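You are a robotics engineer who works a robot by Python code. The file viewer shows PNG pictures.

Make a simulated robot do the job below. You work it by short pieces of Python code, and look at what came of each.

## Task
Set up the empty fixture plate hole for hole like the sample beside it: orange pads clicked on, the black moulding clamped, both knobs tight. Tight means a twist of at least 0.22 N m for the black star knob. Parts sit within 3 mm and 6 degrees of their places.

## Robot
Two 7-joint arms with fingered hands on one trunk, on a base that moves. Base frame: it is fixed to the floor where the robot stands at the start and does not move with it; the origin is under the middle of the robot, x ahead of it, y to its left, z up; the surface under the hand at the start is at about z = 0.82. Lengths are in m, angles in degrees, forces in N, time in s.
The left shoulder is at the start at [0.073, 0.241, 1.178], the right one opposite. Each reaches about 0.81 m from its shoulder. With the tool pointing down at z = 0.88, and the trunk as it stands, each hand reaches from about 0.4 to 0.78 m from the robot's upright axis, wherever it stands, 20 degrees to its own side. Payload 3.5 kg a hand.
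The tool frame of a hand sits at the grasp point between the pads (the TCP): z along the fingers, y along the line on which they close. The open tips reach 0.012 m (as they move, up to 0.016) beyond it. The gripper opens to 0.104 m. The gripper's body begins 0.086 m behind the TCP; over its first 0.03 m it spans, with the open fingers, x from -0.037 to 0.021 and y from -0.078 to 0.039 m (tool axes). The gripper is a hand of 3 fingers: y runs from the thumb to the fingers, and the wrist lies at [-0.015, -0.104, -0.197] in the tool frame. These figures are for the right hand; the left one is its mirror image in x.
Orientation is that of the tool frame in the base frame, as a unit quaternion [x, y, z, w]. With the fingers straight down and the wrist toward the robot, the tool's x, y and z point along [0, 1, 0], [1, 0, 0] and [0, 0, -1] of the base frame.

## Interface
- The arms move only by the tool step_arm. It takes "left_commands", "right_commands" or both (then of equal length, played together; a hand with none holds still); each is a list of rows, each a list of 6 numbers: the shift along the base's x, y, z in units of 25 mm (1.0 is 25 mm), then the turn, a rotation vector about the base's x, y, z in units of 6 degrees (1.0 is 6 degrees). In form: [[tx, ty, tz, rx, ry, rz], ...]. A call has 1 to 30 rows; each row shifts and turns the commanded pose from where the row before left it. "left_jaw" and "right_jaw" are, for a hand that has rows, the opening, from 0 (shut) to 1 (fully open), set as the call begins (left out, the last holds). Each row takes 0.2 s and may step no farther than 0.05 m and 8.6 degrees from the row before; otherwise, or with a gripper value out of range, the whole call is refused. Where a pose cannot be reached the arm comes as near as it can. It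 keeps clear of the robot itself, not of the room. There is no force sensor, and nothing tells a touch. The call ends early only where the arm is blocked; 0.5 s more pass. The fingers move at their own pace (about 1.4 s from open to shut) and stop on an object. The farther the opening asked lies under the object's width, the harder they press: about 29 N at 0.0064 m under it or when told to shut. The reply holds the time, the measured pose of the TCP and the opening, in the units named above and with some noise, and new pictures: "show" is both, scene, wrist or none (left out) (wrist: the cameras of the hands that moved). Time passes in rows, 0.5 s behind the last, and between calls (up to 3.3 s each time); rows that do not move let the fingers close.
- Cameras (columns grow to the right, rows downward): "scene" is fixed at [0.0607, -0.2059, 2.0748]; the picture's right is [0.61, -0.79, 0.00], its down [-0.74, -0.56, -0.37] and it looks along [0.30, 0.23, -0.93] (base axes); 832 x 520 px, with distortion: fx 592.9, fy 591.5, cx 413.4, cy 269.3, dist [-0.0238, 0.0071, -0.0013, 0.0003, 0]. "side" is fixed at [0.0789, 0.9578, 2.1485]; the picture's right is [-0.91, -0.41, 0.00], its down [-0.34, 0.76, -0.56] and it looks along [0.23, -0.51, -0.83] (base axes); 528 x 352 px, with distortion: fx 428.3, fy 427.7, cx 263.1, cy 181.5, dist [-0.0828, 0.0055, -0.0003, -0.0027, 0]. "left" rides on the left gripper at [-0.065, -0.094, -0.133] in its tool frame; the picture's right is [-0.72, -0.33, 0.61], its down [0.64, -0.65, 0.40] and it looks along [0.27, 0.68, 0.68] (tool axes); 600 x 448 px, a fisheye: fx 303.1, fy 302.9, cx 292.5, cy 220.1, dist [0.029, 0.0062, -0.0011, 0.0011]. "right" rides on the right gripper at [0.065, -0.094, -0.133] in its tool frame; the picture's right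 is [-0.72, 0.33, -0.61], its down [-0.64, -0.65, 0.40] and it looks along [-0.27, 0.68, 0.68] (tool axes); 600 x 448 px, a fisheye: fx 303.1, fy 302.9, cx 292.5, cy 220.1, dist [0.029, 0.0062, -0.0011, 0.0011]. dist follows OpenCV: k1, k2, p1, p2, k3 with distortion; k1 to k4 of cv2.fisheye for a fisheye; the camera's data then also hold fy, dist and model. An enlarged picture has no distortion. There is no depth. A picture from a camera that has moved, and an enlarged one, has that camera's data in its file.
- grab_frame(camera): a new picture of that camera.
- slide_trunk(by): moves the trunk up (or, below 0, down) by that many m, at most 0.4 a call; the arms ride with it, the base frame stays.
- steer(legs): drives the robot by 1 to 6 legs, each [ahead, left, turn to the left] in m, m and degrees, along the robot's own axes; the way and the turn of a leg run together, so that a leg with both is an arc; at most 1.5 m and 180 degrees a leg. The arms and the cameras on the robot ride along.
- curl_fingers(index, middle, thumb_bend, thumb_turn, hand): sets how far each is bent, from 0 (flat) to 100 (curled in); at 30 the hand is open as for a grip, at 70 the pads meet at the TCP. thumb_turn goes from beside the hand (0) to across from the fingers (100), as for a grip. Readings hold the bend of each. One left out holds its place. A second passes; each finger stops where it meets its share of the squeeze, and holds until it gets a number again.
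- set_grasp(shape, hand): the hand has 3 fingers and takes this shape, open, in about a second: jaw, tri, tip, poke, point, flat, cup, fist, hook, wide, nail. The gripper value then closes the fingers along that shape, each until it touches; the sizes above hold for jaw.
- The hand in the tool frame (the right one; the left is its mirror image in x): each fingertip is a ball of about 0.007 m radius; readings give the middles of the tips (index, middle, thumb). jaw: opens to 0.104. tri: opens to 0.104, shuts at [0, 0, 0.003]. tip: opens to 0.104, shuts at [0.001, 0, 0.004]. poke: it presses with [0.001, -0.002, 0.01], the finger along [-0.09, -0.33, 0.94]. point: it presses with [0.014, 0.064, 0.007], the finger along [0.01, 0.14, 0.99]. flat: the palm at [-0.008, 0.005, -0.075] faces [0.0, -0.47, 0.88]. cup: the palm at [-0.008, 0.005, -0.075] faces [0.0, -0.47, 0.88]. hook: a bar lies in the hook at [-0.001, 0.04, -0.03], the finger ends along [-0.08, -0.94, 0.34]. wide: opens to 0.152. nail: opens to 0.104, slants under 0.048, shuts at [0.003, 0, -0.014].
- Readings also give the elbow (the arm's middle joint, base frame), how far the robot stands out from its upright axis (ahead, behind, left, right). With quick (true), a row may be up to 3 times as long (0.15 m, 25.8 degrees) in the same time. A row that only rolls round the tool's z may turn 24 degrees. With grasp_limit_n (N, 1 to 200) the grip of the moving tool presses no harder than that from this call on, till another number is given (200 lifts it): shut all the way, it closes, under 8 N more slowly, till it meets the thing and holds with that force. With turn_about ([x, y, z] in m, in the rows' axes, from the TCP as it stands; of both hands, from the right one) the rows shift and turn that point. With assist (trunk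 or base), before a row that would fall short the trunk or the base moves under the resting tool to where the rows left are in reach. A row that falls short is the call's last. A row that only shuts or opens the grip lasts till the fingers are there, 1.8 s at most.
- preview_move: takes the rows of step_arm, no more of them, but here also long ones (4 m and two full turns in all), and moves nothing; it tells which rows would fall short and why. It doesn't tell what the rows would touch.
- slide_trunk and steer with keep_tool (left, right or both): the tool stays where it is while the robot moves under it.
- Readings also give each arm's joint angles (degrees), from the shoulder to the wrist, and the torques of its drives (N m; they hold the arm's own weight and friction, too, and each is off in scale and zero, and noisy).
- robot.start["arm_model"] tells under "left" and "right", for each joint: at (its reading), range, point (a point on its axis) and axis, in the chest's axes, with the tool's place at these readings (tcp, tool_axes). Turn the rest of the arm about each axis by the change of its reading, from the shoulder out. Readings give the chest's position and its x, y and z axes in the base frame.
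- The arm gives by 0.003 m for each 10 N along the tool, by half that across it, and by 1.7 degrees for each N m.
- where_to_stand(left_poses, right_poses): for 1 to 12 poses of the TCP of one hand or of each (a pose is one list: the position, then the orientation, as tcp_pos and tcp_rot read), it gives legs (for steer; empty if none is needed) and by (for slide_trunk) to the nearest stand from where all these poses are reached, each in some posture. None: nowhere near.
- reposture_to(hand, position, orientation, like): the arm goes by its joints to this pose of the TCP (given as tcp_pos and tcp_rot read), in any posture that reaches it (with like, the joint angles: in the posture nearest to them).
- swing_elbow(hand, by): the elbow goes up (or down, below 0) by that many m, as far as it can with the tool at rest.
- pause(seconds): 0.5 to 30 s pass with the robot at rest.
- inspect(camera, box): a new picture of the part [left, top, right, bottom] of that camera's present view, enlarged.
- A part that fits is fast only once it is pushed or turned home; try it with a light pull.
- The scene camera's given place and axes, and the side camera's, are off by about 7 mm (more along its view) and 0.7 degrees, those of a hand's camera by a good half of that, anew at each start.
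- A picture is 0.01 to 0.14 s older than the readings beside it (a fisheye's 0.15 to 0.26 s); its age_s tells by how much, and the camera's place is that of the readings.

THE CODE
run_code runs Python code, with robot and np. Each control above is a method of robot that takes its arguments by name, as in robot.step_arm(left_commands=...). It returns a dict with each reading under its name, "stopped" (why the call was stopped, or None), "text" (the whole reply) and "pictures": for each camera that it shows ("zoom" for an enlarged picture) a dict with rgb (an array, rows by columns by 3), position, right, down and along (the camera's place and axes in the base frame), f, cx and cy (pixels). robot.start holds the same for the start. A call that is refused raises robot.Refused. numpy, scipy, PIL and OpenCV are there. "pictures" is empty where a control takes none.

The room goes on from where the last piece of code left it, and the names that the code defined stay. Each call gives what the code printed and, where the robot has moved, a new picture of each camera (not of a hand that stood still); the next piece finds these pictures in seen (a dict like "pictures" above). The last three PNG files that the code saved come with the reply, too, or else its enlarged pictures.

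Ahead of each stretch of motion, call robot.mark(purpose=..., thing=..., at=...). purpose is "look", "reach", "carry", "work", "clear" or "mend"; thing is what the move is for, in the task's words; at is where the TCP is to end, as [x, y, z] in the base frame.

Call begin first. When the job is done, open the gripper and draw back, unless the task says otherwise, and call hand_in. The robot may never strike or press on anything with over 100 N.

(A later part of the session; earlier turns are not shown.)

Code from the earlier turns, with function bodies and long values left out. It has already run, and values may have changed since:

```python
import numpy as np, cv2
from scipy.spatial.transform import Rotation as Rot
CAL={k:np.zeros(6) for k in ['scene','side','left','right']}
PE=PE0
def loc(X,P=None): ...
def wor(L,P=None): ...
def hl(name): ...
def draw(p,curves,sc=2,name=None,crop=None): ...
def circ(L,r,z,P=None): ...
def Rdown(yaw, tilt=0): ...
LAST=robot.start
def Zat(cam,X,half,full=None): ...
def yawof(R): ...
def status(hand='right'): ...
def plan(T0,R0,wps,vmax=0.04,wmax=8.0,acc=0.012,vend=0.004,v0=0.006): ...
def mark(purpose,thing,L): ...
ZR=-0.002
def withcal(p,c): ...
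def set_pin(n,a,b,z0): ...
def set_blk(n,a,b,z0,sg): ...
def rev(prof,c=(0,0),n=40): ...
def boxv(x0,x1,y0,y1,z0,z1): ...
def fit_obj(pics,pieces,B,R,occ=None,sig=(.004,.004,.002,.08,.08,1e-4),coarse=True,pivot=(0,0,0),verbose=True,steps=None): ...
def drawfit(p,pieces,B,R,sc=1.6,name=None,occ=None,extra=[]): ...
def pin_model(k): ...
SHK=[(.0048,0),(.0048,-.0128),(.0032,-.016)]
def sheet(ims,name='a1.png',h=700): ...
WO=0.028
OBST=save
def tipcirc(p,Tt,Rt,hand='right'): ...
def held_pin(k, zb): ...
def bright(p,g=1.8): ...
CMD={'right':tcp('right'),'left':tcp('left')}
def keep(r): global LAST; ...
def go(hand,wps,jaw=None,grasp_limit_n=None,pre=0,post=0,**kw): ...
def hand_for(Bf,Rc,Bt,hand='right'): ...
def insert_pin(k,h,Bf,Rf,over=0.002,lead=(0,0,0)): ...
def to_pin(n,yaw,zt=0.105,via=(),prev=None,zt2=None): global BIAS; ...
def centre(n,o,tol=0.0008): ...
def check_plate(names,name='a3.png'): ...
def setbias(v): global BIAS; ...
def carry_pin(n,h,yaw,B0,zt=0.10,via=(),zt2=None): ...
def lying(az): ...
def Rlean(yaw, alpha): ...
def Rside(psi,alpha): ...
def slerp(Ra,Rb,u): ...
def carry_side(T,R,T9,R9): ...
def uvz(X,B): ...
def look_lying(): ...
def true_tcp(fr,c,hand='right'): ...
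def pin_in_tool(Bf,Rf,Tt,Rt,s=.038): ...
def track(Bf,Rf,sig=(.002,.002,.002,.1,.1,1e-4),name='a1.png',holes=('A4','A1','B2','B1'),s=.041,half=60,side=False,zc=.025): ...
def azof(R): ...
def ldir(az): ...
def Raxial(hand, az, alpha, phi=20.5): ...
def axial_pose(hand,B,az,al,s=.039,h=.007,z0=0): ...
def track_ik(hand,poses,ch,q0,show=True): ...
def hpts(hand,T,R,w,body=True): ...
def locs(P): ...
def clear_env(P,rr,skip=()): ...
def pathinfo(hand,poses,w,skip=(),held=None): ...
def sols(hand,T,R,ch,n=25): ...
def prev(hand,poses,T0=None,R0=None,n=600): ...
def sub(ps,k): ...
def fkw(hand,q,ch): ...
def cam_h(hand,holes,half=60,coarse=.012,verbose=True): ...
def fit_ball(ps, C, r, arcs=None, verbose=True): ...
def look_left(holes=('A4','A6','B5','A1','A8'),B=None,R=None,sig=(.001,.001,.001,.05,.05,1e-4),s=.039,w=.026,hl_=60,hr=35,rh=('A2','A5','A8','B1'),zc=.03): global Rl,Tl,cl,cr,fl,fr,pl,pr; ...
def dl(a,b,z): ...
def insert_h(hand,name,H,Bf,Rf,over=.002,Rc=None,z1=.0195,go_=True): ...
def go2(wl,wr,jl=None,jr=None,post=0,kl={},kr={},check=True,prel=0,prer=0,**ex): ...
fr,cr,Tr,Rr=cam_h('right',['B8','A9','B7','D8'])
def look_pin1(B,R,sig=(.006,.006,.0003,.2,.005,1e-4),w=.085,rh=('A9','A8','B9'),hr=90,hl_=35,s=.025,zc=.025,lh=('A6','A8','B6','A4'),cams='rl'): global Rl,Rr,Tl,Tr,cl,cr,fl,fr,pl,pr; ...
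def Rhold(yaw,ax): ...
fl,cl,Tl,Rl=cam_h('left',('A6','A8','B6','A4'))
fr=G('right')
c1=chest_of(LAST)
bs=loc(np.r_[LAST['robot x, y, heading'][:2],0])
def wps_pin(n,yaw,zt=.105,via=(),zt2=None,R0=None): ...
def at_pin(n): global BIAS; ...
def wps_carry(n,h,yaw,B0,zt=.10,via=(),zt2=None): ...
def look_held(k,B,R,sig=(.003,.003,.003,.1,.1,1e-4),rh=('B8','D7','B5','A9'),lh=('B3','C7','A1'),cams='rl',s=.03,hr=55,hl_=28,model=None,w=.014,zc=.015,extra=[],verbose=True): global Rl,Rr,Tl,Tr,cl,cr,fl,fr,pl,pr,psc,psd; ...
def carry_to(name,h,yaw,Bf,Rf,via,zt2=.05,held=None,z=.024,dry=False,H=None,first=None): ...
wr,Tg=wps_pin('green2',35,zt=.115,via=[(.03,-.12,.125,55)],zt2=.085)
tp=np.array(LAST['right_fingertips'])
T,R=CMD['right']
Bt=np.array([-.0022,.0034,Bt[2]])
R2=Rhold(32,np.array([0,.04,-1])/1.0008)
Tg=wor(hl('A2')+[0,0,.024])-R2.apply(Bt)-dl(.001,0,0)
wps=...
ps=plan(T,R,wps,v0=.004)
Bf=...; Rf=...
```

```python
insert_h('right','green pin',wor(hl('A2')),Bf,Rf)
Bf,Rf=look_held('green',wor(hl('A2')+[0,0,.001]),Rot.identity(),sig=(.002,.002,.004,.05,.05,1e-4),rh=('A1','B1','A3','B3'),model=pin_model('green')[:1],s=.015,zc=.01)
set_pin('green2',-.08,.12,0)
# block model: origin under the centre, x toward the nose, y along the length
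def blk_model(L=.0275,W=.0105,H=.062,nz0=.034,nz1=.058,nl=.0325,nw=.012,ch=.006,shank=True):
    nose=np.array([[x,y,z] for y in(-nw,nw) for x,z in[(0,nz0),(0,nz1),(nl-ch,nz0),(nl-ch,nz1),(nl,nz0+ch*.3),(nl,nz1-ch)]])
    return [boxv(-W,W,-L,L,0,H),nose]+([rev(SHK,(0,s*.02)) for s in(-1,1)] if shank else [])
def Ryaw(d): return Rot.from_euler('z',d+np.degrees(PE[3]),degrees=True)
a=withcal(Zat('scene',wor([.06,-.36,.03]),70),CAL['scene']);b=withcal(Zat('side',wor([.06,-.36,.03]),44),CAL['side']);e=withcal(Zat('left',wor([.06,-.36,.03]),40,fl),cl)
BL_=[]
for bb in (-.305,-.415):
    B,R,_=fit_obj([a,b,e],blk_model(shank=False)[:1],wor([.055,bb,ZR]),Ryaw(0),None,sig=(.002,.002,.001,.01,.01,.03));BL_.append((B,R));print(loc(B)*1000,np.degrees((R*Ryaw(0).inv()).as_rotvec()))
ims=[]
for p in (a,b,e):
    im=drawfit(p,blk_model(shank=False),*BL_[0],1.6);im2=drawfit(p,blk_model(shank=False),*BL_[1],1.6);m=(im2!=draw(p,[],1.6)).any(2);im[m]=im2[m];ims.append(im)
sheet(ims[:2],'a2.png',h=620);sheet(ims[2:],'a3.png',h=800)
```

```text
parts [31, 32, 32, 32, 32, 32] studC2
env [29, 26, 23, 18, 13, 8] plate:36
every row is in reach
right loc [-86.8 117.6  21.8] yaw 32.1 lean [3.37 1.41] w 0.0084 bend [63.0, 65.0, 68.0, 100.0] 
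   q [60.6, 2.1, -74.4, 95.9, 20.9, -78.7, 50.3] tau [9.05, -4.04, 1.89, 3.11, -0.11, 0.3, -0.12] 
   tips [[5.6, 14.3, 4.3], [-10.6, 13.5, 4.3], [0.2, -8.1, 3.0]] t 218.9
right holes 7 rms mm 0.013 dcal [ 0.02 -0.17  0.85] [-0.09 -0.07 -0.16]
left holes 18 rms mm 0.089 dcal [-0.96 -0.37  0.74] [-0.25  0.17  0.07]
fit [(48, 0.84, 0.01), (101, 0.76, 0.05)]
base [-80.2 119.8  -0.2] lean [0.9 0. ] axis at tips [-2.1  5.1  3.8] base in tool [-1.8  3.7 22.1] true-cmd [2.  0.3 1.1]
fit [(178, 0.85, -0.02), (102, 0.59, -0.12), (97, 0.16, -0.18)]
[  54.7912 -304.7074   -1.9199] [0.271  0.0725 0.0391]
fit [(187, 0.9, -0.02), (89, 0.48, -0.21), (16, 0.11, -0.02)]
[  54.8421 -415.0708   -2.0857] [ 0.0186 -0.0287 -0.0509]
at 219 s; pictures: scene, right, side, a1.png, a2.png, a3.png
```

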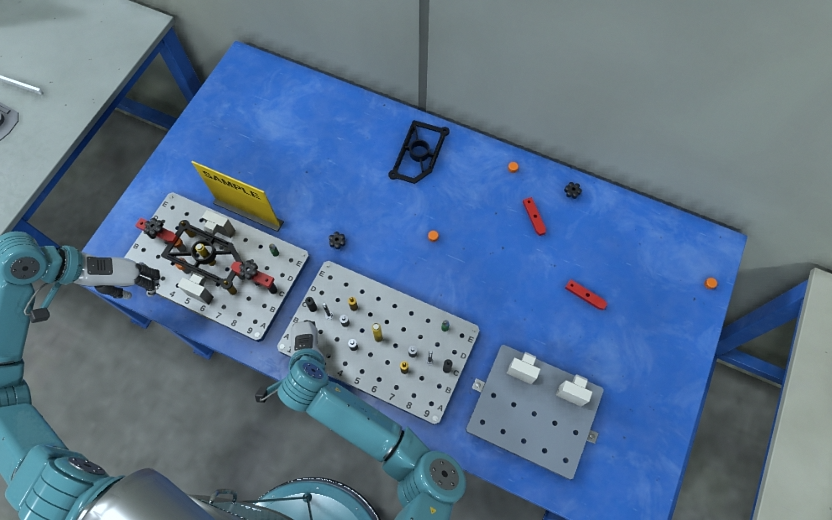

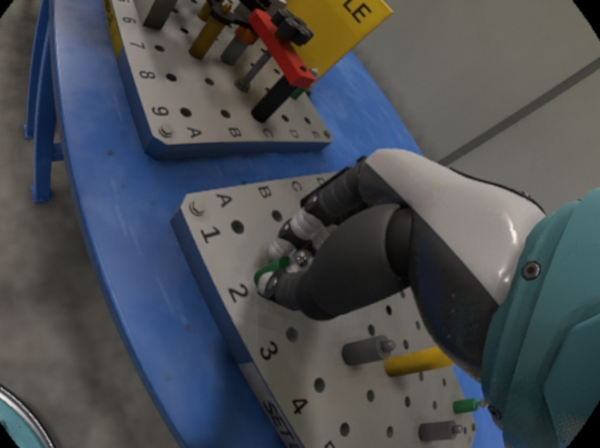

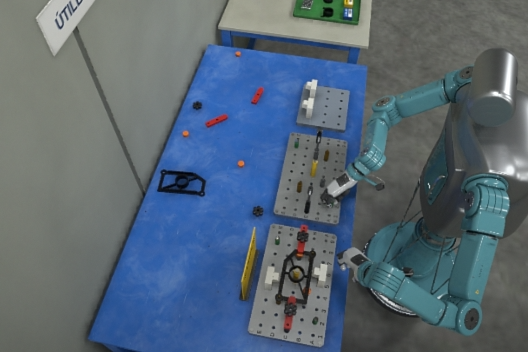

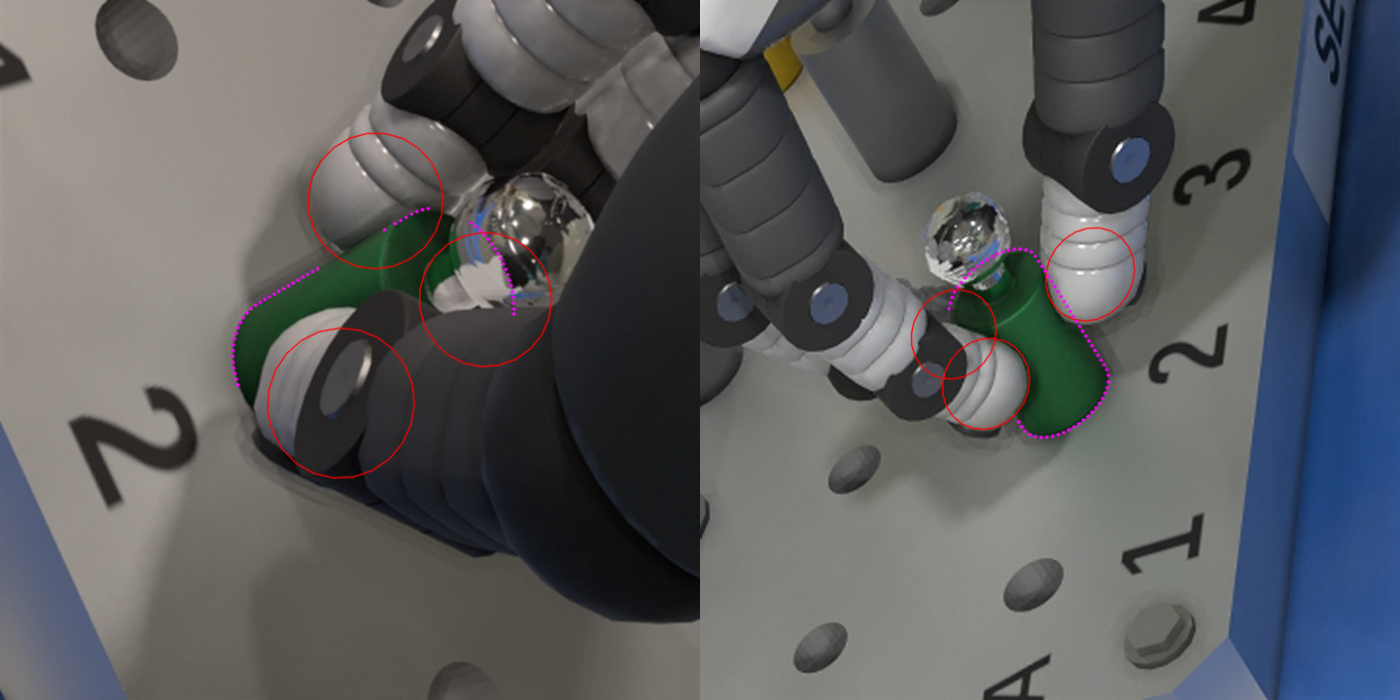

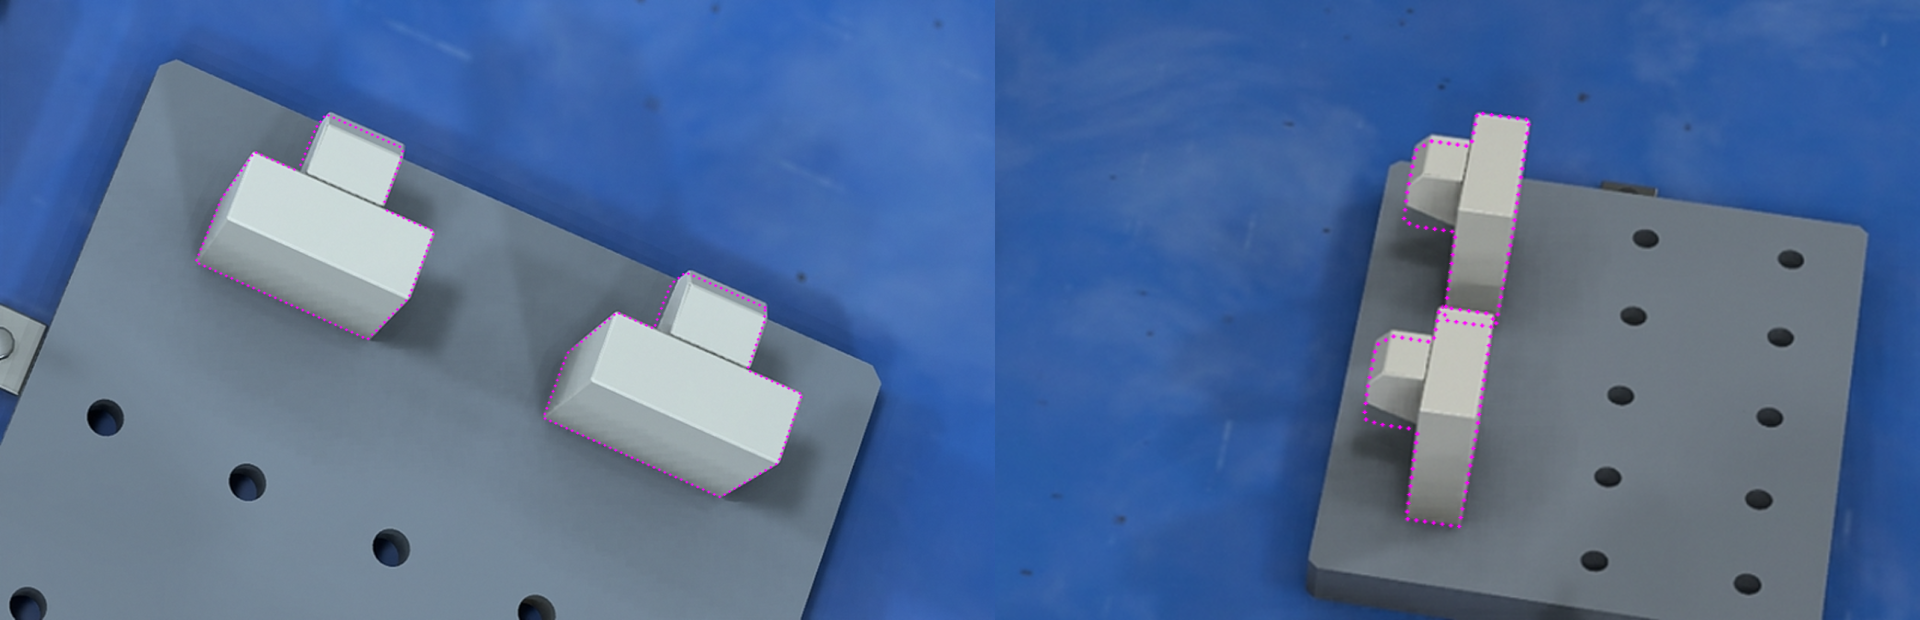

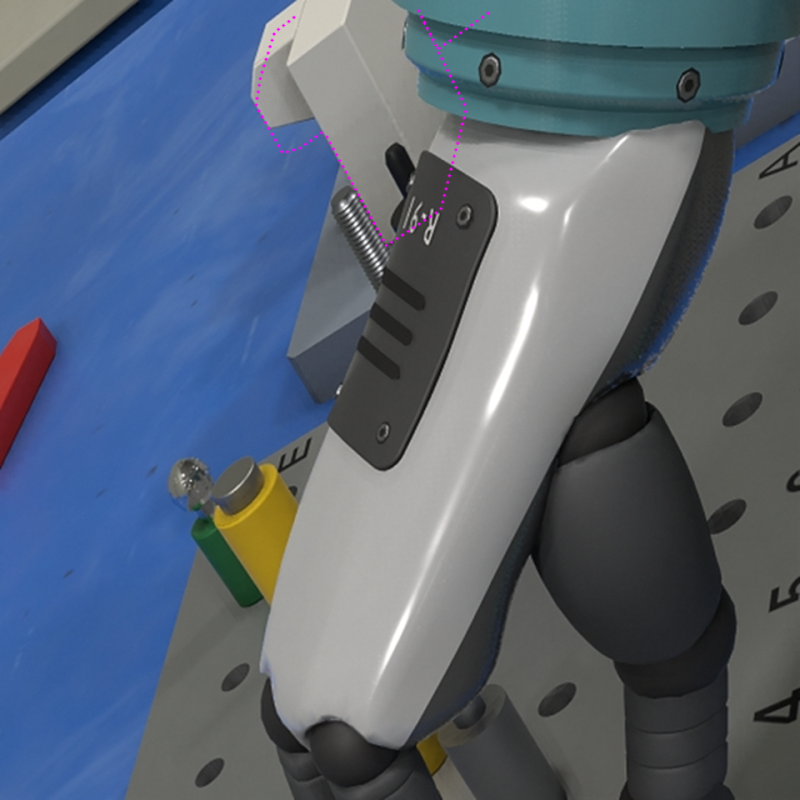

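```python
set_blk('blk1',.055,-.305,-.002,1);set_blk('blk2',.055,-.415,-.002,1)
OB=np.array([-.0025,0,0]);ZB=.050
def Tblk(a,b,z0,yaw,dz=0): return wor([a,b,z0+ZB+dz])-Rdown(yaw).apply(OB)
tests=[(Tblk(.055,-.415,-.002,-90),Rdown(-90)),(Tblk(.055,-.415,-.002,-90,.09),Rdown(-90)),(Tblk(.055,-.305,-.002,-90),Rdown(-90)),(Tblk(.055,-.305,-.002,90),Rdown(90)),(Tblk(.055,-.305,-.002,90,.09),Rdown(90)),(Tblk(.08,.02,0,90),Rdown(90)),(Tblk(.08,.02,0,90,.1),Rdown(90)),(Tblk(-.08,-.02,0,90),Rdown(90)),(Tblk(-.08,-.02,0,90,.08),Rdown(90))]
for a,b in [(-.547,0),(-.5,0),(-.47,0),(-.44,0),(-.47,-.05)]:
    ch=(c1[0]+dl(a-bs[0],b-bs[1],0),c1[1]);out=[]
    for T,R in tests:
        s=sols('right',T,R,ch,8);out.append('%3d'%(s[0][1] if s else -1))
    print(a,b,' '.join(out))
ch=(c1[0]+dl(-.47-bs[0],0,0),c1[1])
for T,R in (tests[0],tests[2]):
    for q,m,pts in sols('right',T,R,ch,30)[:4]:print(q.round(0),int(m),(loc(pts[3])*1000).round(0))
    print()
for nm,a,b,yaw,skip in [('blk2',.055,-.415,-90,'blk2'),('blk1',.055,-.305,90,'blk1'),('E',.08,.02,90,''),('A',-.08,-.02,90,'')]:
    print(nm);pathinfo('right',[(Tblk(a,b,0,yaw),Rdown(yaw))],.068,skip=[skip])
```

```text
-0.547 0  25  19  20  23  24  -1  -1  46  46
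-0.5 0  13  15  19  39  15  30  32  36  33
-0.47 0  20  13  12  41  27  36  35  29  26
-0.44 0  18  10  16  39  12  39  40  22  19
-0.47 -0.05  11  13  12  37  37  26  28  12  -1
[ 101.   49. -111.   88. -116.   95.  -48.] 20 [-181. -451.  338.]
[  90.   51.  -95.   88.   56. -101.  128.] 13 [-189. -456.  306.]
[ 49. -11.  26.  88. -60. -98.  50.] 12 [-186. -197.  130.]
[  50.  -13.   29.   88.  117.   96. -131.] 10 [-183. -188.  134.]

[ 104.   34. -117.   89. -106.   97.  -34.] 18 [-135. -388.  354.]
[  98.   36. -107.   89.   68. -103.  144.] 12 [-139. -396.  329.]
[  45.  -17.   11.   89.  -62. -108.   61.] 5 [-205. -158.  122.]

blk2
parts [25] blk1
env [40] rack:36
blk1
parts [25] blk2
env [40] rack:36
E
parts [20] gold2
env [38] plate:36
A
parts [24] grey1
env [38] plate:36
at 219 s; pictures: none, as the robot has not moved
```

```python
T,R=CMD['right'];Rg=Rdown(90);setbias([1.3,-.3,-.3]);Tg=Tblk(.055,-.305,-.002,90)-BIAS
wps=[(T+[0,0,.085],R,.03),(wor([-.06,-.12,.125]),Rdown(62),.08),(Tg+[0,0,.06],Rg,.03),(Tg,Rg,0,.02)]
ps=plan(T,R,wps);pathinfo('right',ps,.068,skip=['green2','blk1'])
if prev('right',ps):
    mark('reach','white block',loc(Tg));go('right',wps,jaw=.068/.104,grasp_limit_n=14,pre=1,post=2);status('right')
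BLK=blk_model();BLK[1]=np.array([[x,y,z] for y in(-.012,.012) for x,z in[(0,.035),(0,.061),(.0265,.061),(.0325,.053),(.0325,.046)]])
def at_blk(B,R,rh=('B8','D7','B5','A9')):
    global BIAS,fr,cr,Tr,Rr
    fr,cr,Tr,Rr=cam_h('right',rh);BIAS=Tr-CMD['right'][0]
    print('block base in tool',(Rr.inv().apply(B-Tr)*1000).round(1),'true-cmd',((loc(Tr)-loc(CMD['right'][0]))*1000).round(1),'yaw',yawof(Rr).round(2))
    p=withcal(Zat('right',Tr+Rr.apply([0,0,.01]),100,fr),cr);drawfit(p,BLK[:2],B,R,1.3,'a1.png',None,tipcirc(p,Tr,Rr))
at_blk(wor([.055,-.305,ZR]),Ryaw(0))
```

```text
parts [23, 26, 32, 43, 59, 41, 33, 46, 49, 32, 31, 40, 52, 77, 49, 34, 27, 25] studC2
env [18, 41, 74, 94, 98, 101, 105, 108, 109, 109, 108, 105, 103, 101, 88, 66, 48, 38] plate:36
every row is in reach
right loc [  50.8 -305.1   48. ] yaw 89.7 lean [0. 0.] w 0.0671 bend [44.0, 44.0, 45.0, 100.0] 
   q [78.5, 28.3, -48.2, 30.5, 91.0, -92.3, -93.5] tau [14.99, 1.52, 1.26, 2.54, 0.8, -0.08, -0.09] 
   tips [[5.9, 40.4, 3.7], [-10.9, 41.2, 4.2], [-0.4, -42.0, 2.5]] t 224.7
right holes 41 rms mm 0.069 dcal [-1.46  0.72  0.61] [ 0.11  0.03 -0.05]
block base in tool [-4.   0.4 49.5] true-cmd [-0.2 -0.7 -0.8] yaw 89.78
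at 225 s; pictures: scene, right, side, a1.png
```

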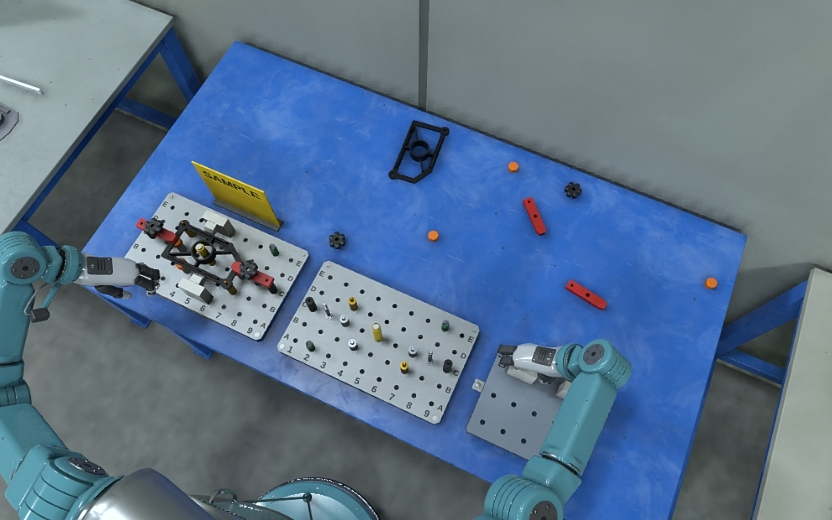

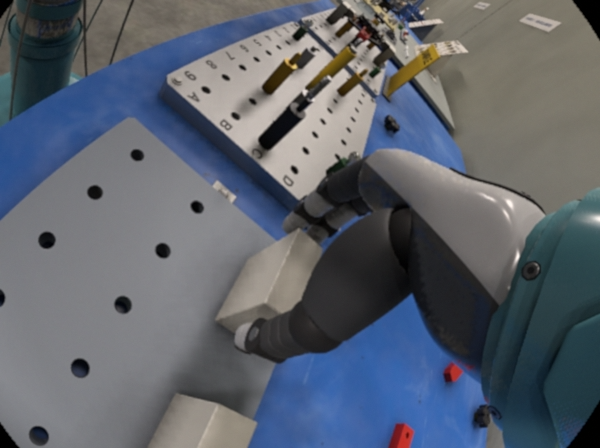

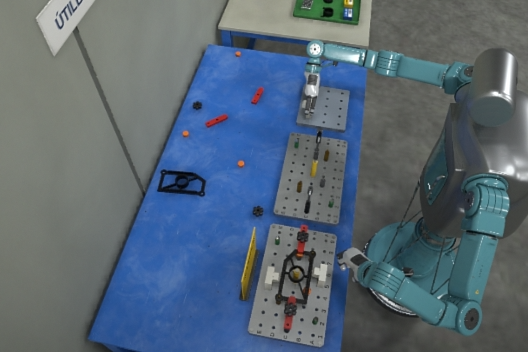

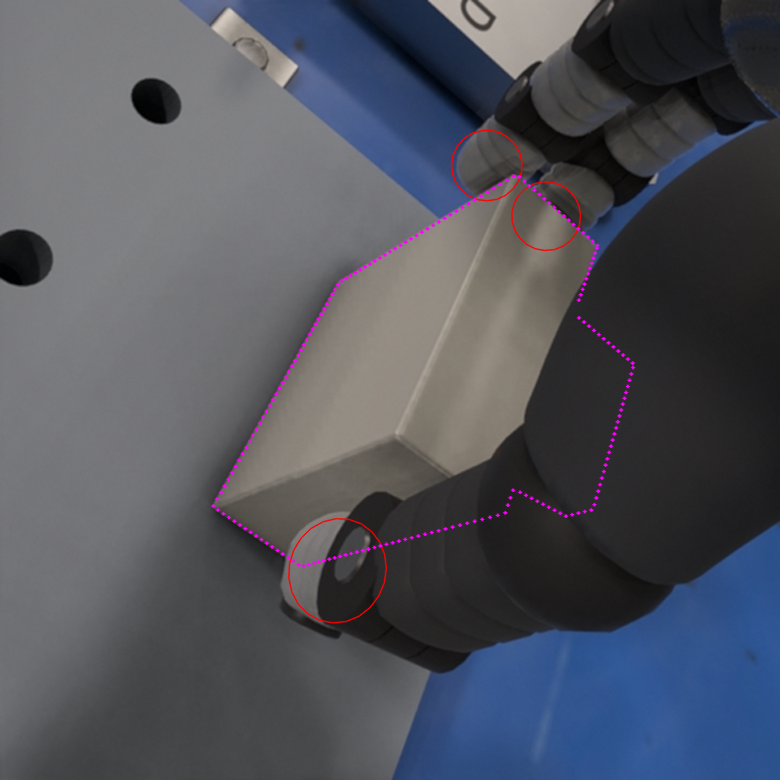

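```python
T,R=CMD['right'];go('right',[(T+dl(.0015,0,0),R)])
keep(robot.curl_fingers(index=54,middle=54,thumb_bend=60,hand='right'));status('right')
at_blk(wor([.055,-.305,ZR]),Ryaw(0))
```

```text
right loc [  52.8 -306.2   49.3] yaw 89.7 lean [ 0.1  -0.13] w 0.0514 bend [49.0, 49.0, 56.0, 99.0] 
   q [79.1, 27.8, -48.4, 29.0, 90.7, -92.3, -94.2] tau [14.65, 1.24, 1.26, 2.76, 0.69, -0.24, -0.08] 
   tips [[5.6, 33.7, 4.4], [-10.7, 33.8, 4.8], [2.2, -32.5, 4.8]] t 226.3
right holes 41 rms mm 0.073 dcal [-0.88  0.15 -0.39] [ 0.08  0.08 -0.02]
block base in tool [-2.5  0.5 49.6] true-cmd [-0.2 -0.7 -0.7] yaw 89.74
at 226 s; pictures: scene, right, side, a1.png
```

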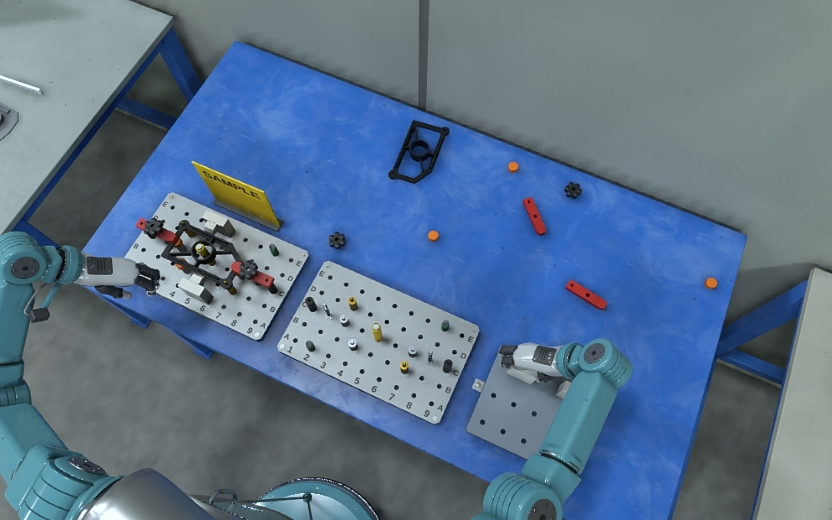

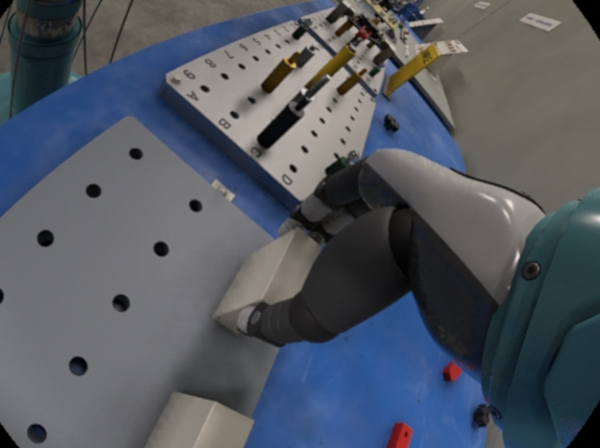

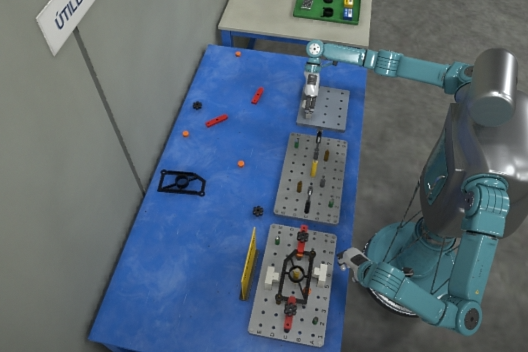

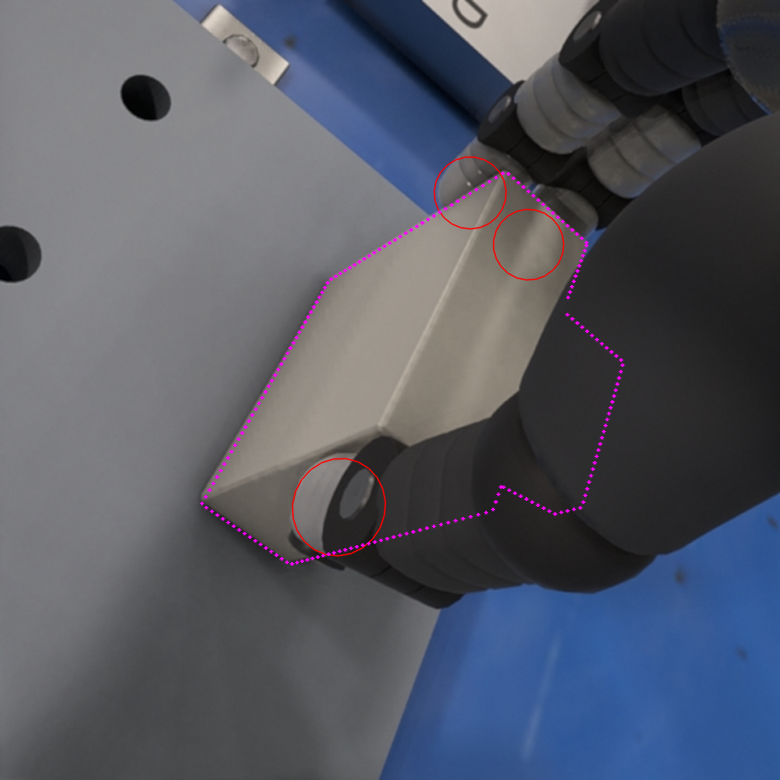

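```python
def held_blk(b,sg):  # b: block base in tool; sg: tool x direction of the nose
    P=[[b[0],b[1]+y,b[2]-z] for y in(-.018,0,.018) for z in(.010,.03,.052)]+[[b[0],b[1]+y,b[2]+.011] for y in(-.02,.02)]+[[b[0]+sg*.021,b[1],b[2]-.049]]
    return np.array(P),np.r_[np.full(9,.014),.005,.005,.016]
OBST.pop('blk1');T,R=CMD['right'];b=np.array([-.0025,.0005,.0496]);R2=Rdown(90);Tg=wor([-.08,-.02,.024])-R2.apply(b)-dl(.0012,-.0003,0)
wps=[(T+[0,0,.018],R,0,.012),(T+[0,0,.062],R,.03),(wor([-.085,-.215,.118]),R2,.07),(wor([-.105,-.08,.115]),R2,.05),(Tg+[0,0,.03],R2,.02),(Tg,R2,0,.02)]
ps=plan(T,R,wps,v0=.004);pathinfo('right',ps,.052,held=held_blk(b,-1))
def blk_err(Bf,Rf,H,d): print('base-target',((loc(Bf)-H)*1000).round(1),'rot',np.degrees((Rf*Ryaw(d).inv()).as_rotvec()).round(2))
if prev('right',ps+[(Tg-[0,0,.026],R2)]):
    mark('carry','white block',loc(Tg));go('right',wps,v0=.004,post=2);status('right')
    Bf,Rf=look_held('b',wor([-.08,-.02,.024]),Ryaw(0),sig=(.002,.002,.002,.04,.04,.04),model=BLK,w=.052,s=.046,zc=.02,hr=95,hl_=30,rh=('A7','A4','B6','A2'),cams='rlc',extra=[(circ(hl(h),.0052,0),(0,255,0)) for h in('A5','A6')]);blk_err(Bf,Rf,np.array([-.08,-.02,0]),0)
```

```text
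parts [33, 38, 46, 66, 80, 65, 63, 70, 73, 60, 62, 60, 50, 41, 39] blk2
env [47, 59, 78, 100, 103, 105, 105, 105, 105, 104, 102, 98, 89, 71, 62] rack:36
held [-7, 5, 24, 46, 49, 51, 53, 51, 51, 47, 42, 36, 36, 17, 8] rack:9
every row is in reach
right loc [-82.  -20.6  73.5] yaw 90.2 lean [0.01 0.11] w 0.0515 bend [49.0, 49.0, 57.0, 99.0] 
   q [65.6, 24.1, -57.8, 96.3, 79.6, -76.1, -30.6] tau [12.9, -0.9, 3.63, 2.57, 0.65, 0.52, -0.14] 
   tips [[5.6, 33.7, 4.4], [-10.7, 33.8, 4.8], [2.2, -32.5, 4.8]] t 229.8
right holes 6 rms mm 0.023 dcal [ 0.39 -0.21  0.66] [ 0.06 -0.1   0.  ]
left holes 41 rms mm 0.033 dcal [-0.77  0.33  1.35] [-0.2   0.19  0.02]
fit [(173, 0.71, -0.08), (251, 0.74, -0.01), (51, 0.59, 0.14)]
base [-80.6 -18.   22.2] lean [ 0.3 -0.4] axis at tips [-2.   1.2  3.8] base in tool [-1.9  1.5 50.5] true-cmd [ 1.3  0.7 -0.8]
base-target [-0.6  2.  22.2] rot [ 0.37  0.35 -1.44]
at 230 s; pictures: scene, right, side, a1.png
```

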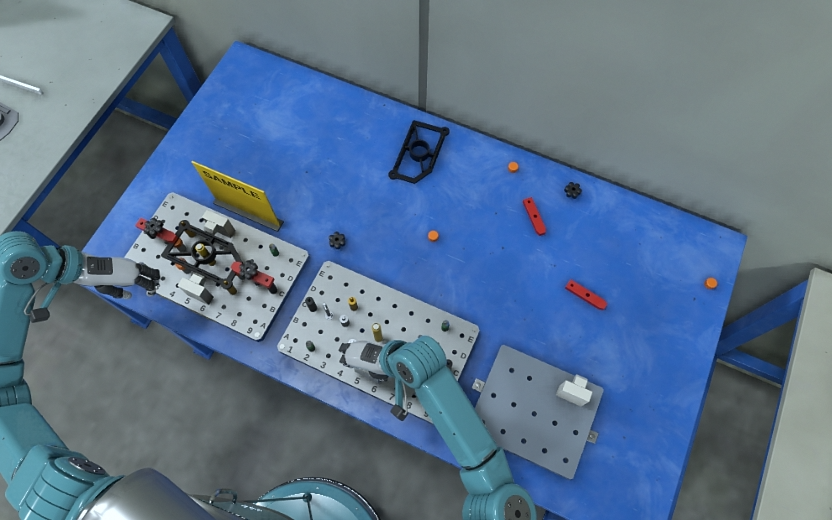

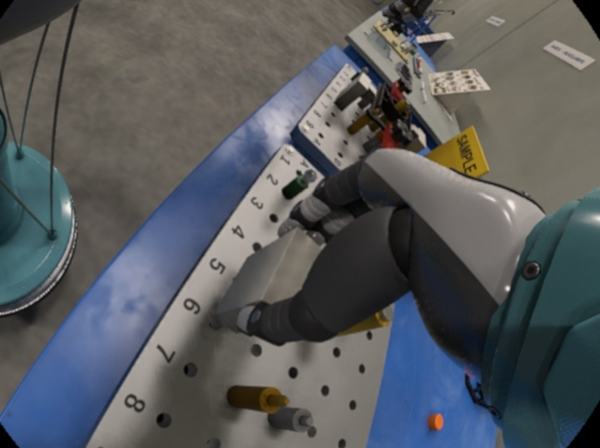

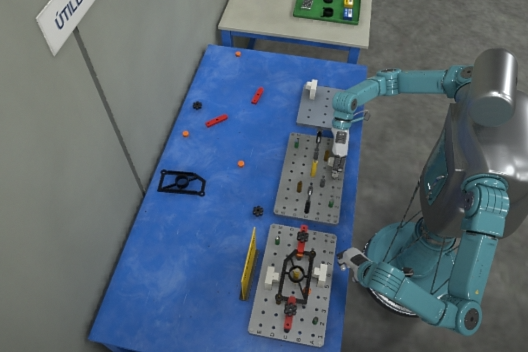

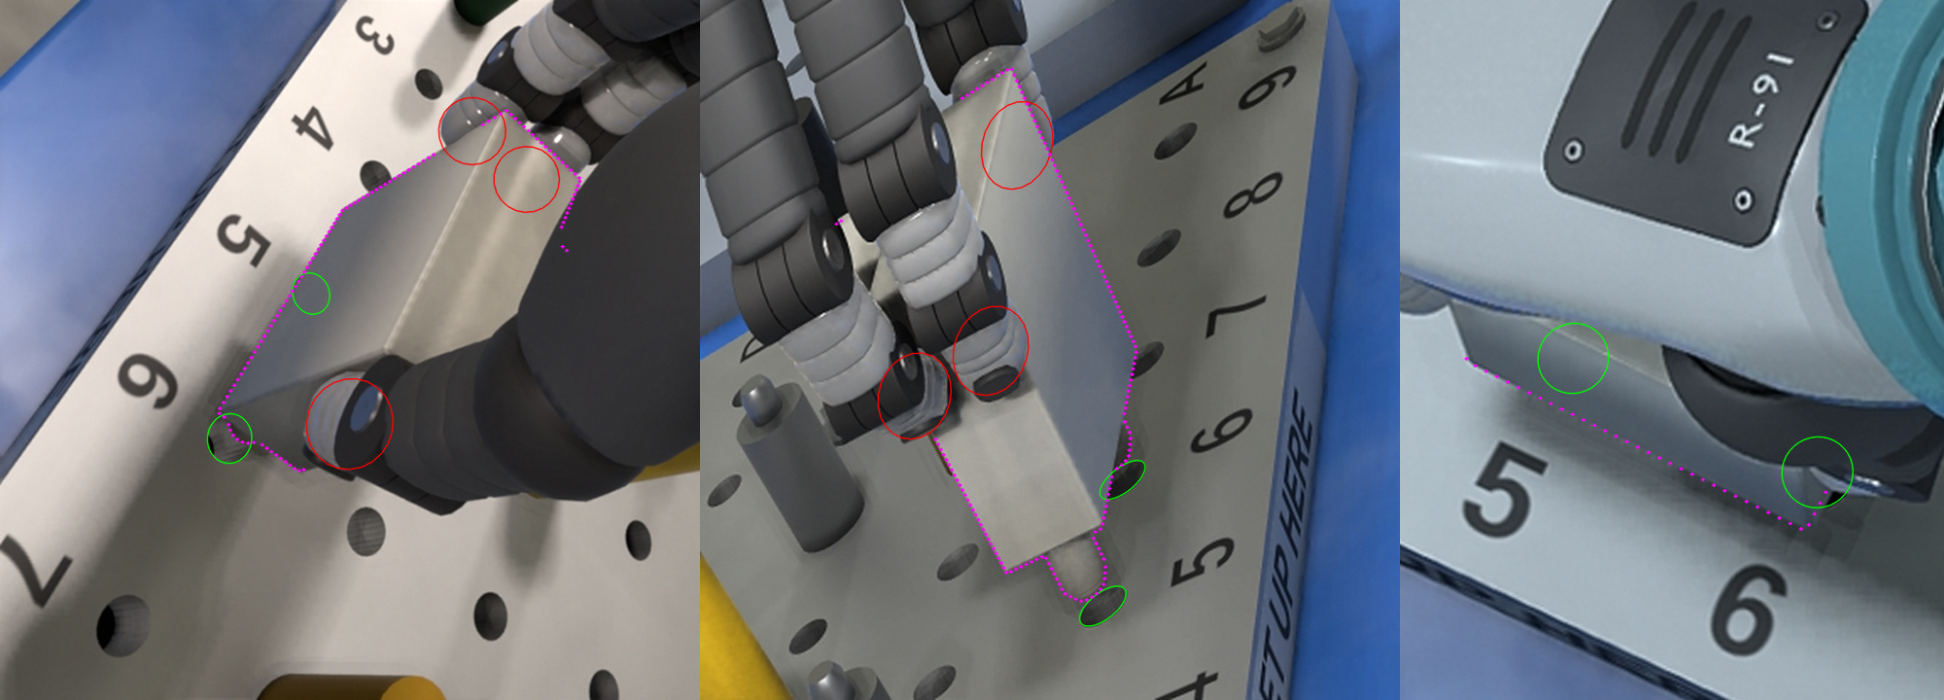

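```python
insert_h('right','white block',wor([-.08,-.02,0]),Bf,Rf,Rc=Ryaw(0)*Rf.inv())
Bf,Rf=look_held('b',wor([-.08,-.02,.001]),Ryaw(0),sig=(.001,.001,.004,.03,.03,.02),model=BLK[:2],w=.052,s=.02,zc=.025,hr=95,hl_=30,rh=('A7','A4','B6','A2'),cams='rl');blk_err(Bf,Rf,np.array([-.08,-.02,0]),0)
```

```text
parts [45, 43, 42, 40, 38, 35] grey1
env [58, 55, 52, 47, 42, 37] plate:18
every row is in reach
right loc [-82.8 -22.   51.2] yaw 91.4 lean [ 0.32 -0.26] w 0.0515 bend [49.0, 49.0, 57.0, 99.0] 
   q [63.6, 24.1, -58.8, 94.9, 78.7, -74.6, -34.0] tau [12.1, -1.11, 2.24, 2.18, 0.3, -0.1, -0.11] 
   tips [[5.6, 33.7, 4.4], [-10.7, 33.8, 4.8], [2.2, -32.5, 4.8]] t 231.3
right holes 2 rms mm 0.000 dcal [ 1.11 -0.28 -0.1 ] [-0.01  0.12 -0.03]
left holes 39 rms mm 0.085 dcal [-1.18 -0.06  1.34] [-0.24  0.21  0.04]
fit [(177, 0.61, -0.03), (178, 0.68, 0.02)]
base [-80.7 -19.6  -0.3] lean [ 0.1 -1. ] axis at tips [-1.9  1.4  3.8] base in tool [-1.6  2.5 51. ] true-cmd [ 0.8 -0.   1.3]
base-target [-0.7  0.4 -0.3] rot [ 0.97  0.35 -0.21]
at 231 s; pictures: scene, right, side, a1.png
```

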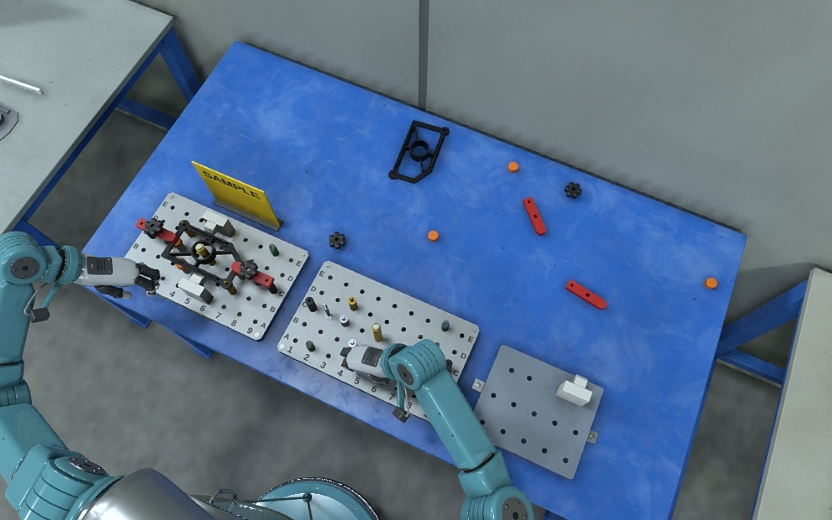

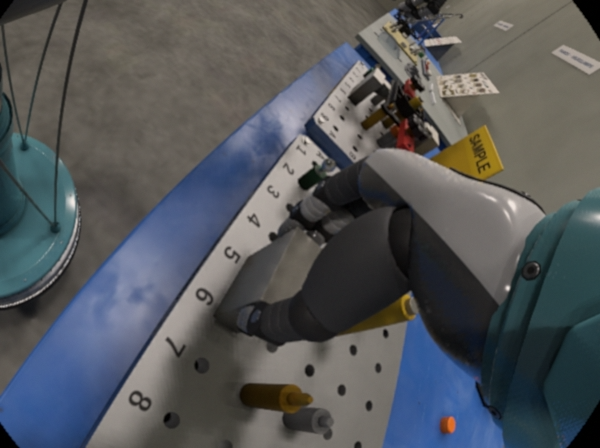

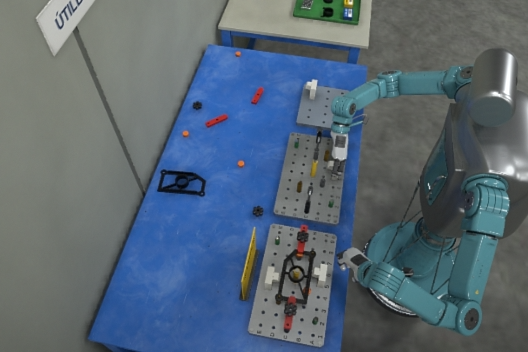

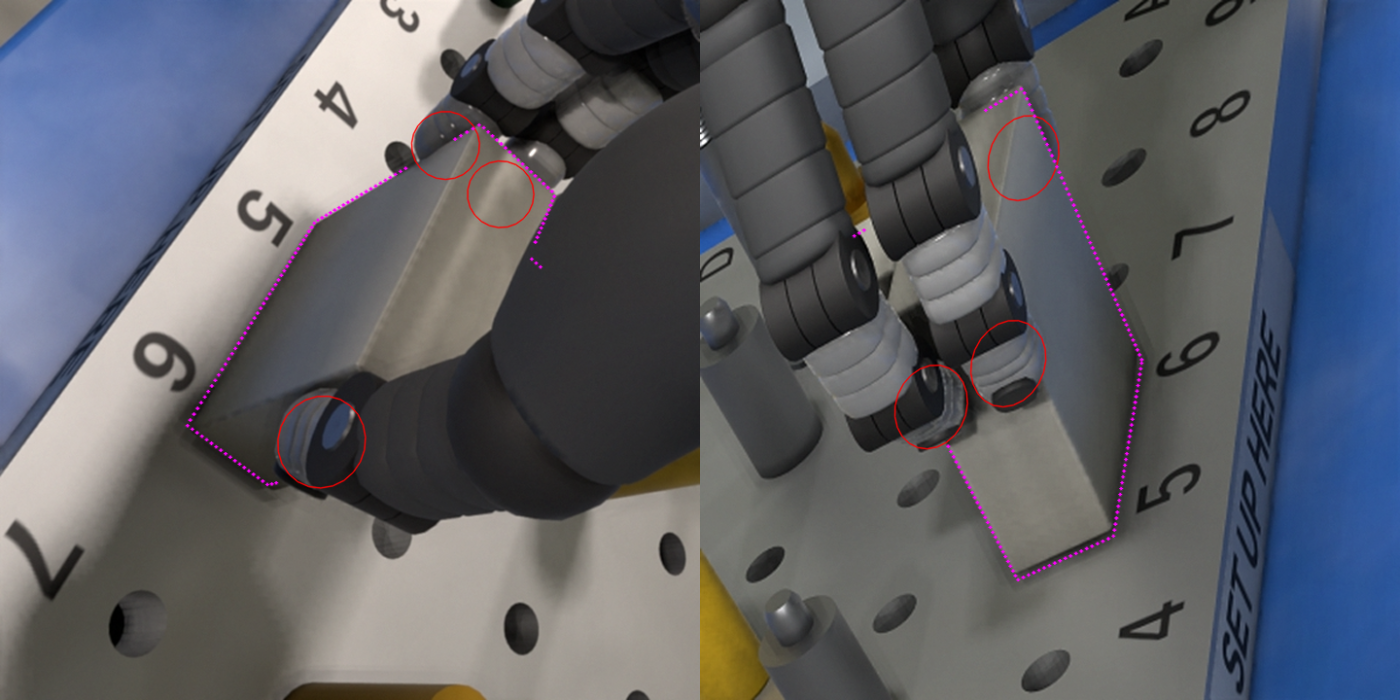

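```python
set_blk('blkA',-.08,-.02,0,1)
T,R=CMD['right'];Rg=Rdown(-90);setbias([.8,-.3,-.5]);Tg=Tblk(.055,-.415,-.002,-90)-BIAS
wps=[(T+[0,0,.04],R,.02),(wor([-.05,-.14,.125]),Rdown(40),.05),(wor([.02,-.30,.125]),Rdown(-30),.05),(Tg+[0,0,.045],Rg,.02),(Tg,Rg,0,.02)]
ps=plan(T,R,wps,wmax=8.4);pathinfo('right',ps,.068,skip=['blkA','blk2']);print(len(ps))
if prev('right',ps[:30] if len(ps)<=30 else sub(ps,2)):
    mark('reach','white block',loc(Tg));go('right',wps,jaw=.068/.104,pre=1,post=2,wmax=8.4);status('right')
    at_blk(wor([.055,-.415,ZR]),Ryaw(0),rh=('B9','D9','E9','B8'))
```

```text
parts [30, 36, 40, 39, 42, 39, 40, 31, 34, 39, 48, 57, 74, 94, 102, 110, 118, 127, 136, 146, 156, 168, 181, 195, 199, 191, 185] gold1
env [49, 71, 83, 88, 94, 100, 105, 110, 112, 113, 113, 114, 116, 115, 115, 115, 114, 111, 107, 102, 98, 94, 90, 86, 67, 48, 38] rack:36
27
every row is in reach
right loc [  56.6 -414.8   47.9] yaw -89.8 lean [-0.02 -0.23] w 0.0677 bend [44.0, 44.0, 43.0, 99.0] 
   q [68.5, 29.7, -46.2, 60.5, 16.5, -107.5, 98.8] tau [14.37, 2.36, 1.97, 2.89, -0.57, -0.13, -0.17] 
   tips [[6.0, 41.2, 4.2], [-11.2, 40.6, 3.8], [0.5, -42.4, 3.0]] t 237.8
right no holes
right no holes
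block base in tool [-1.5  2.  49.6] true-cmd [-0.3  1.7 -0.9] yaw -89.91
at 238 s; pictures: scene, right, side, a1.png
```

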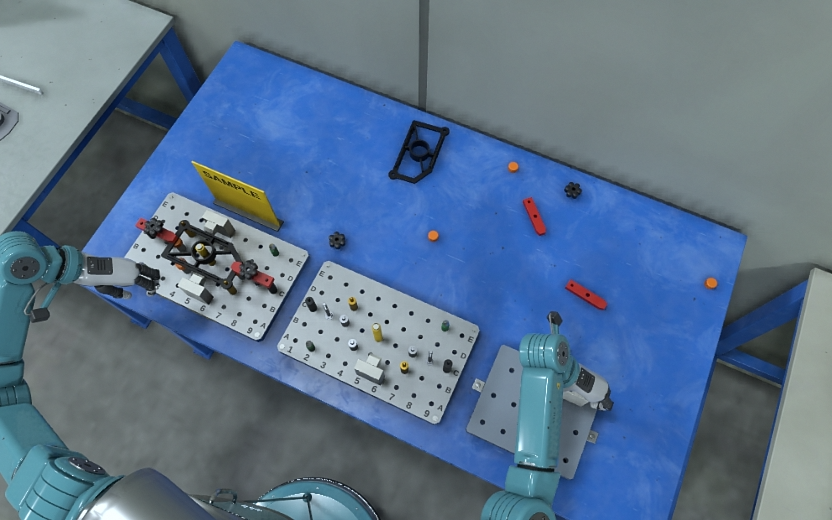

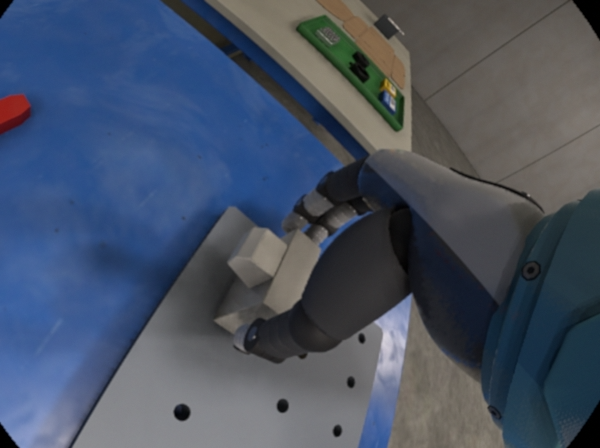

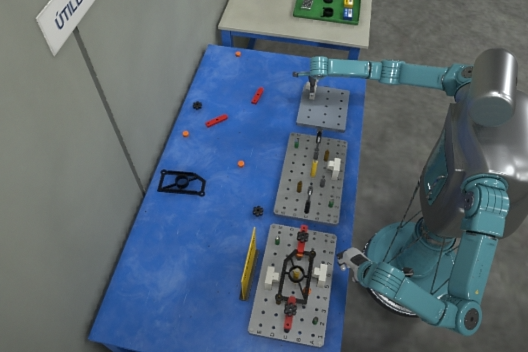

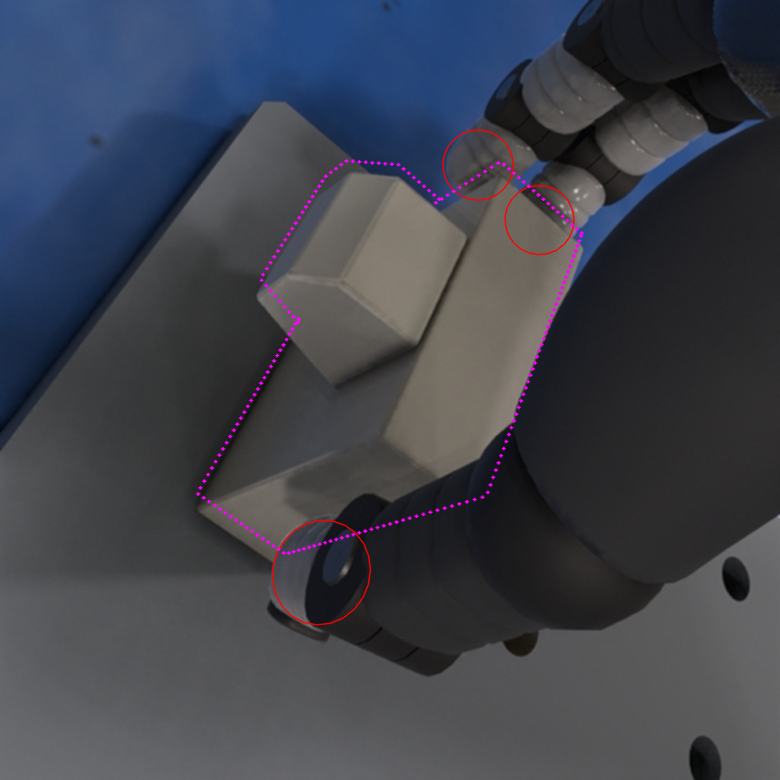

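```python
p=withcal(Zat('right',Tr+Rr.apply([0,0,.01]),100,fr),cr);occ=hpts('right',Tr,Rr,.068,False)
Bq,Rq,_=fit_obj([p],BLK[:2],wor([.055,-.415,ZR]),Ryaw(0),occ,sig=(.003,.003,.001,.002,.002,.004))
b=Rr.inv().apply(Bq-Tr);print('block base in tool',(b*1000).round(1));drawfit(bright(p,1.4),BLK[:2],Bq,Rq,1.3,'a1.png',occ,tipcirc(p,Tr,Rr));
```

```text
fit [(212, 0.69, -0.0)]
block base in tool [-3.1 -0.6 50.1]
at 238 s; pictures: a1.png
```

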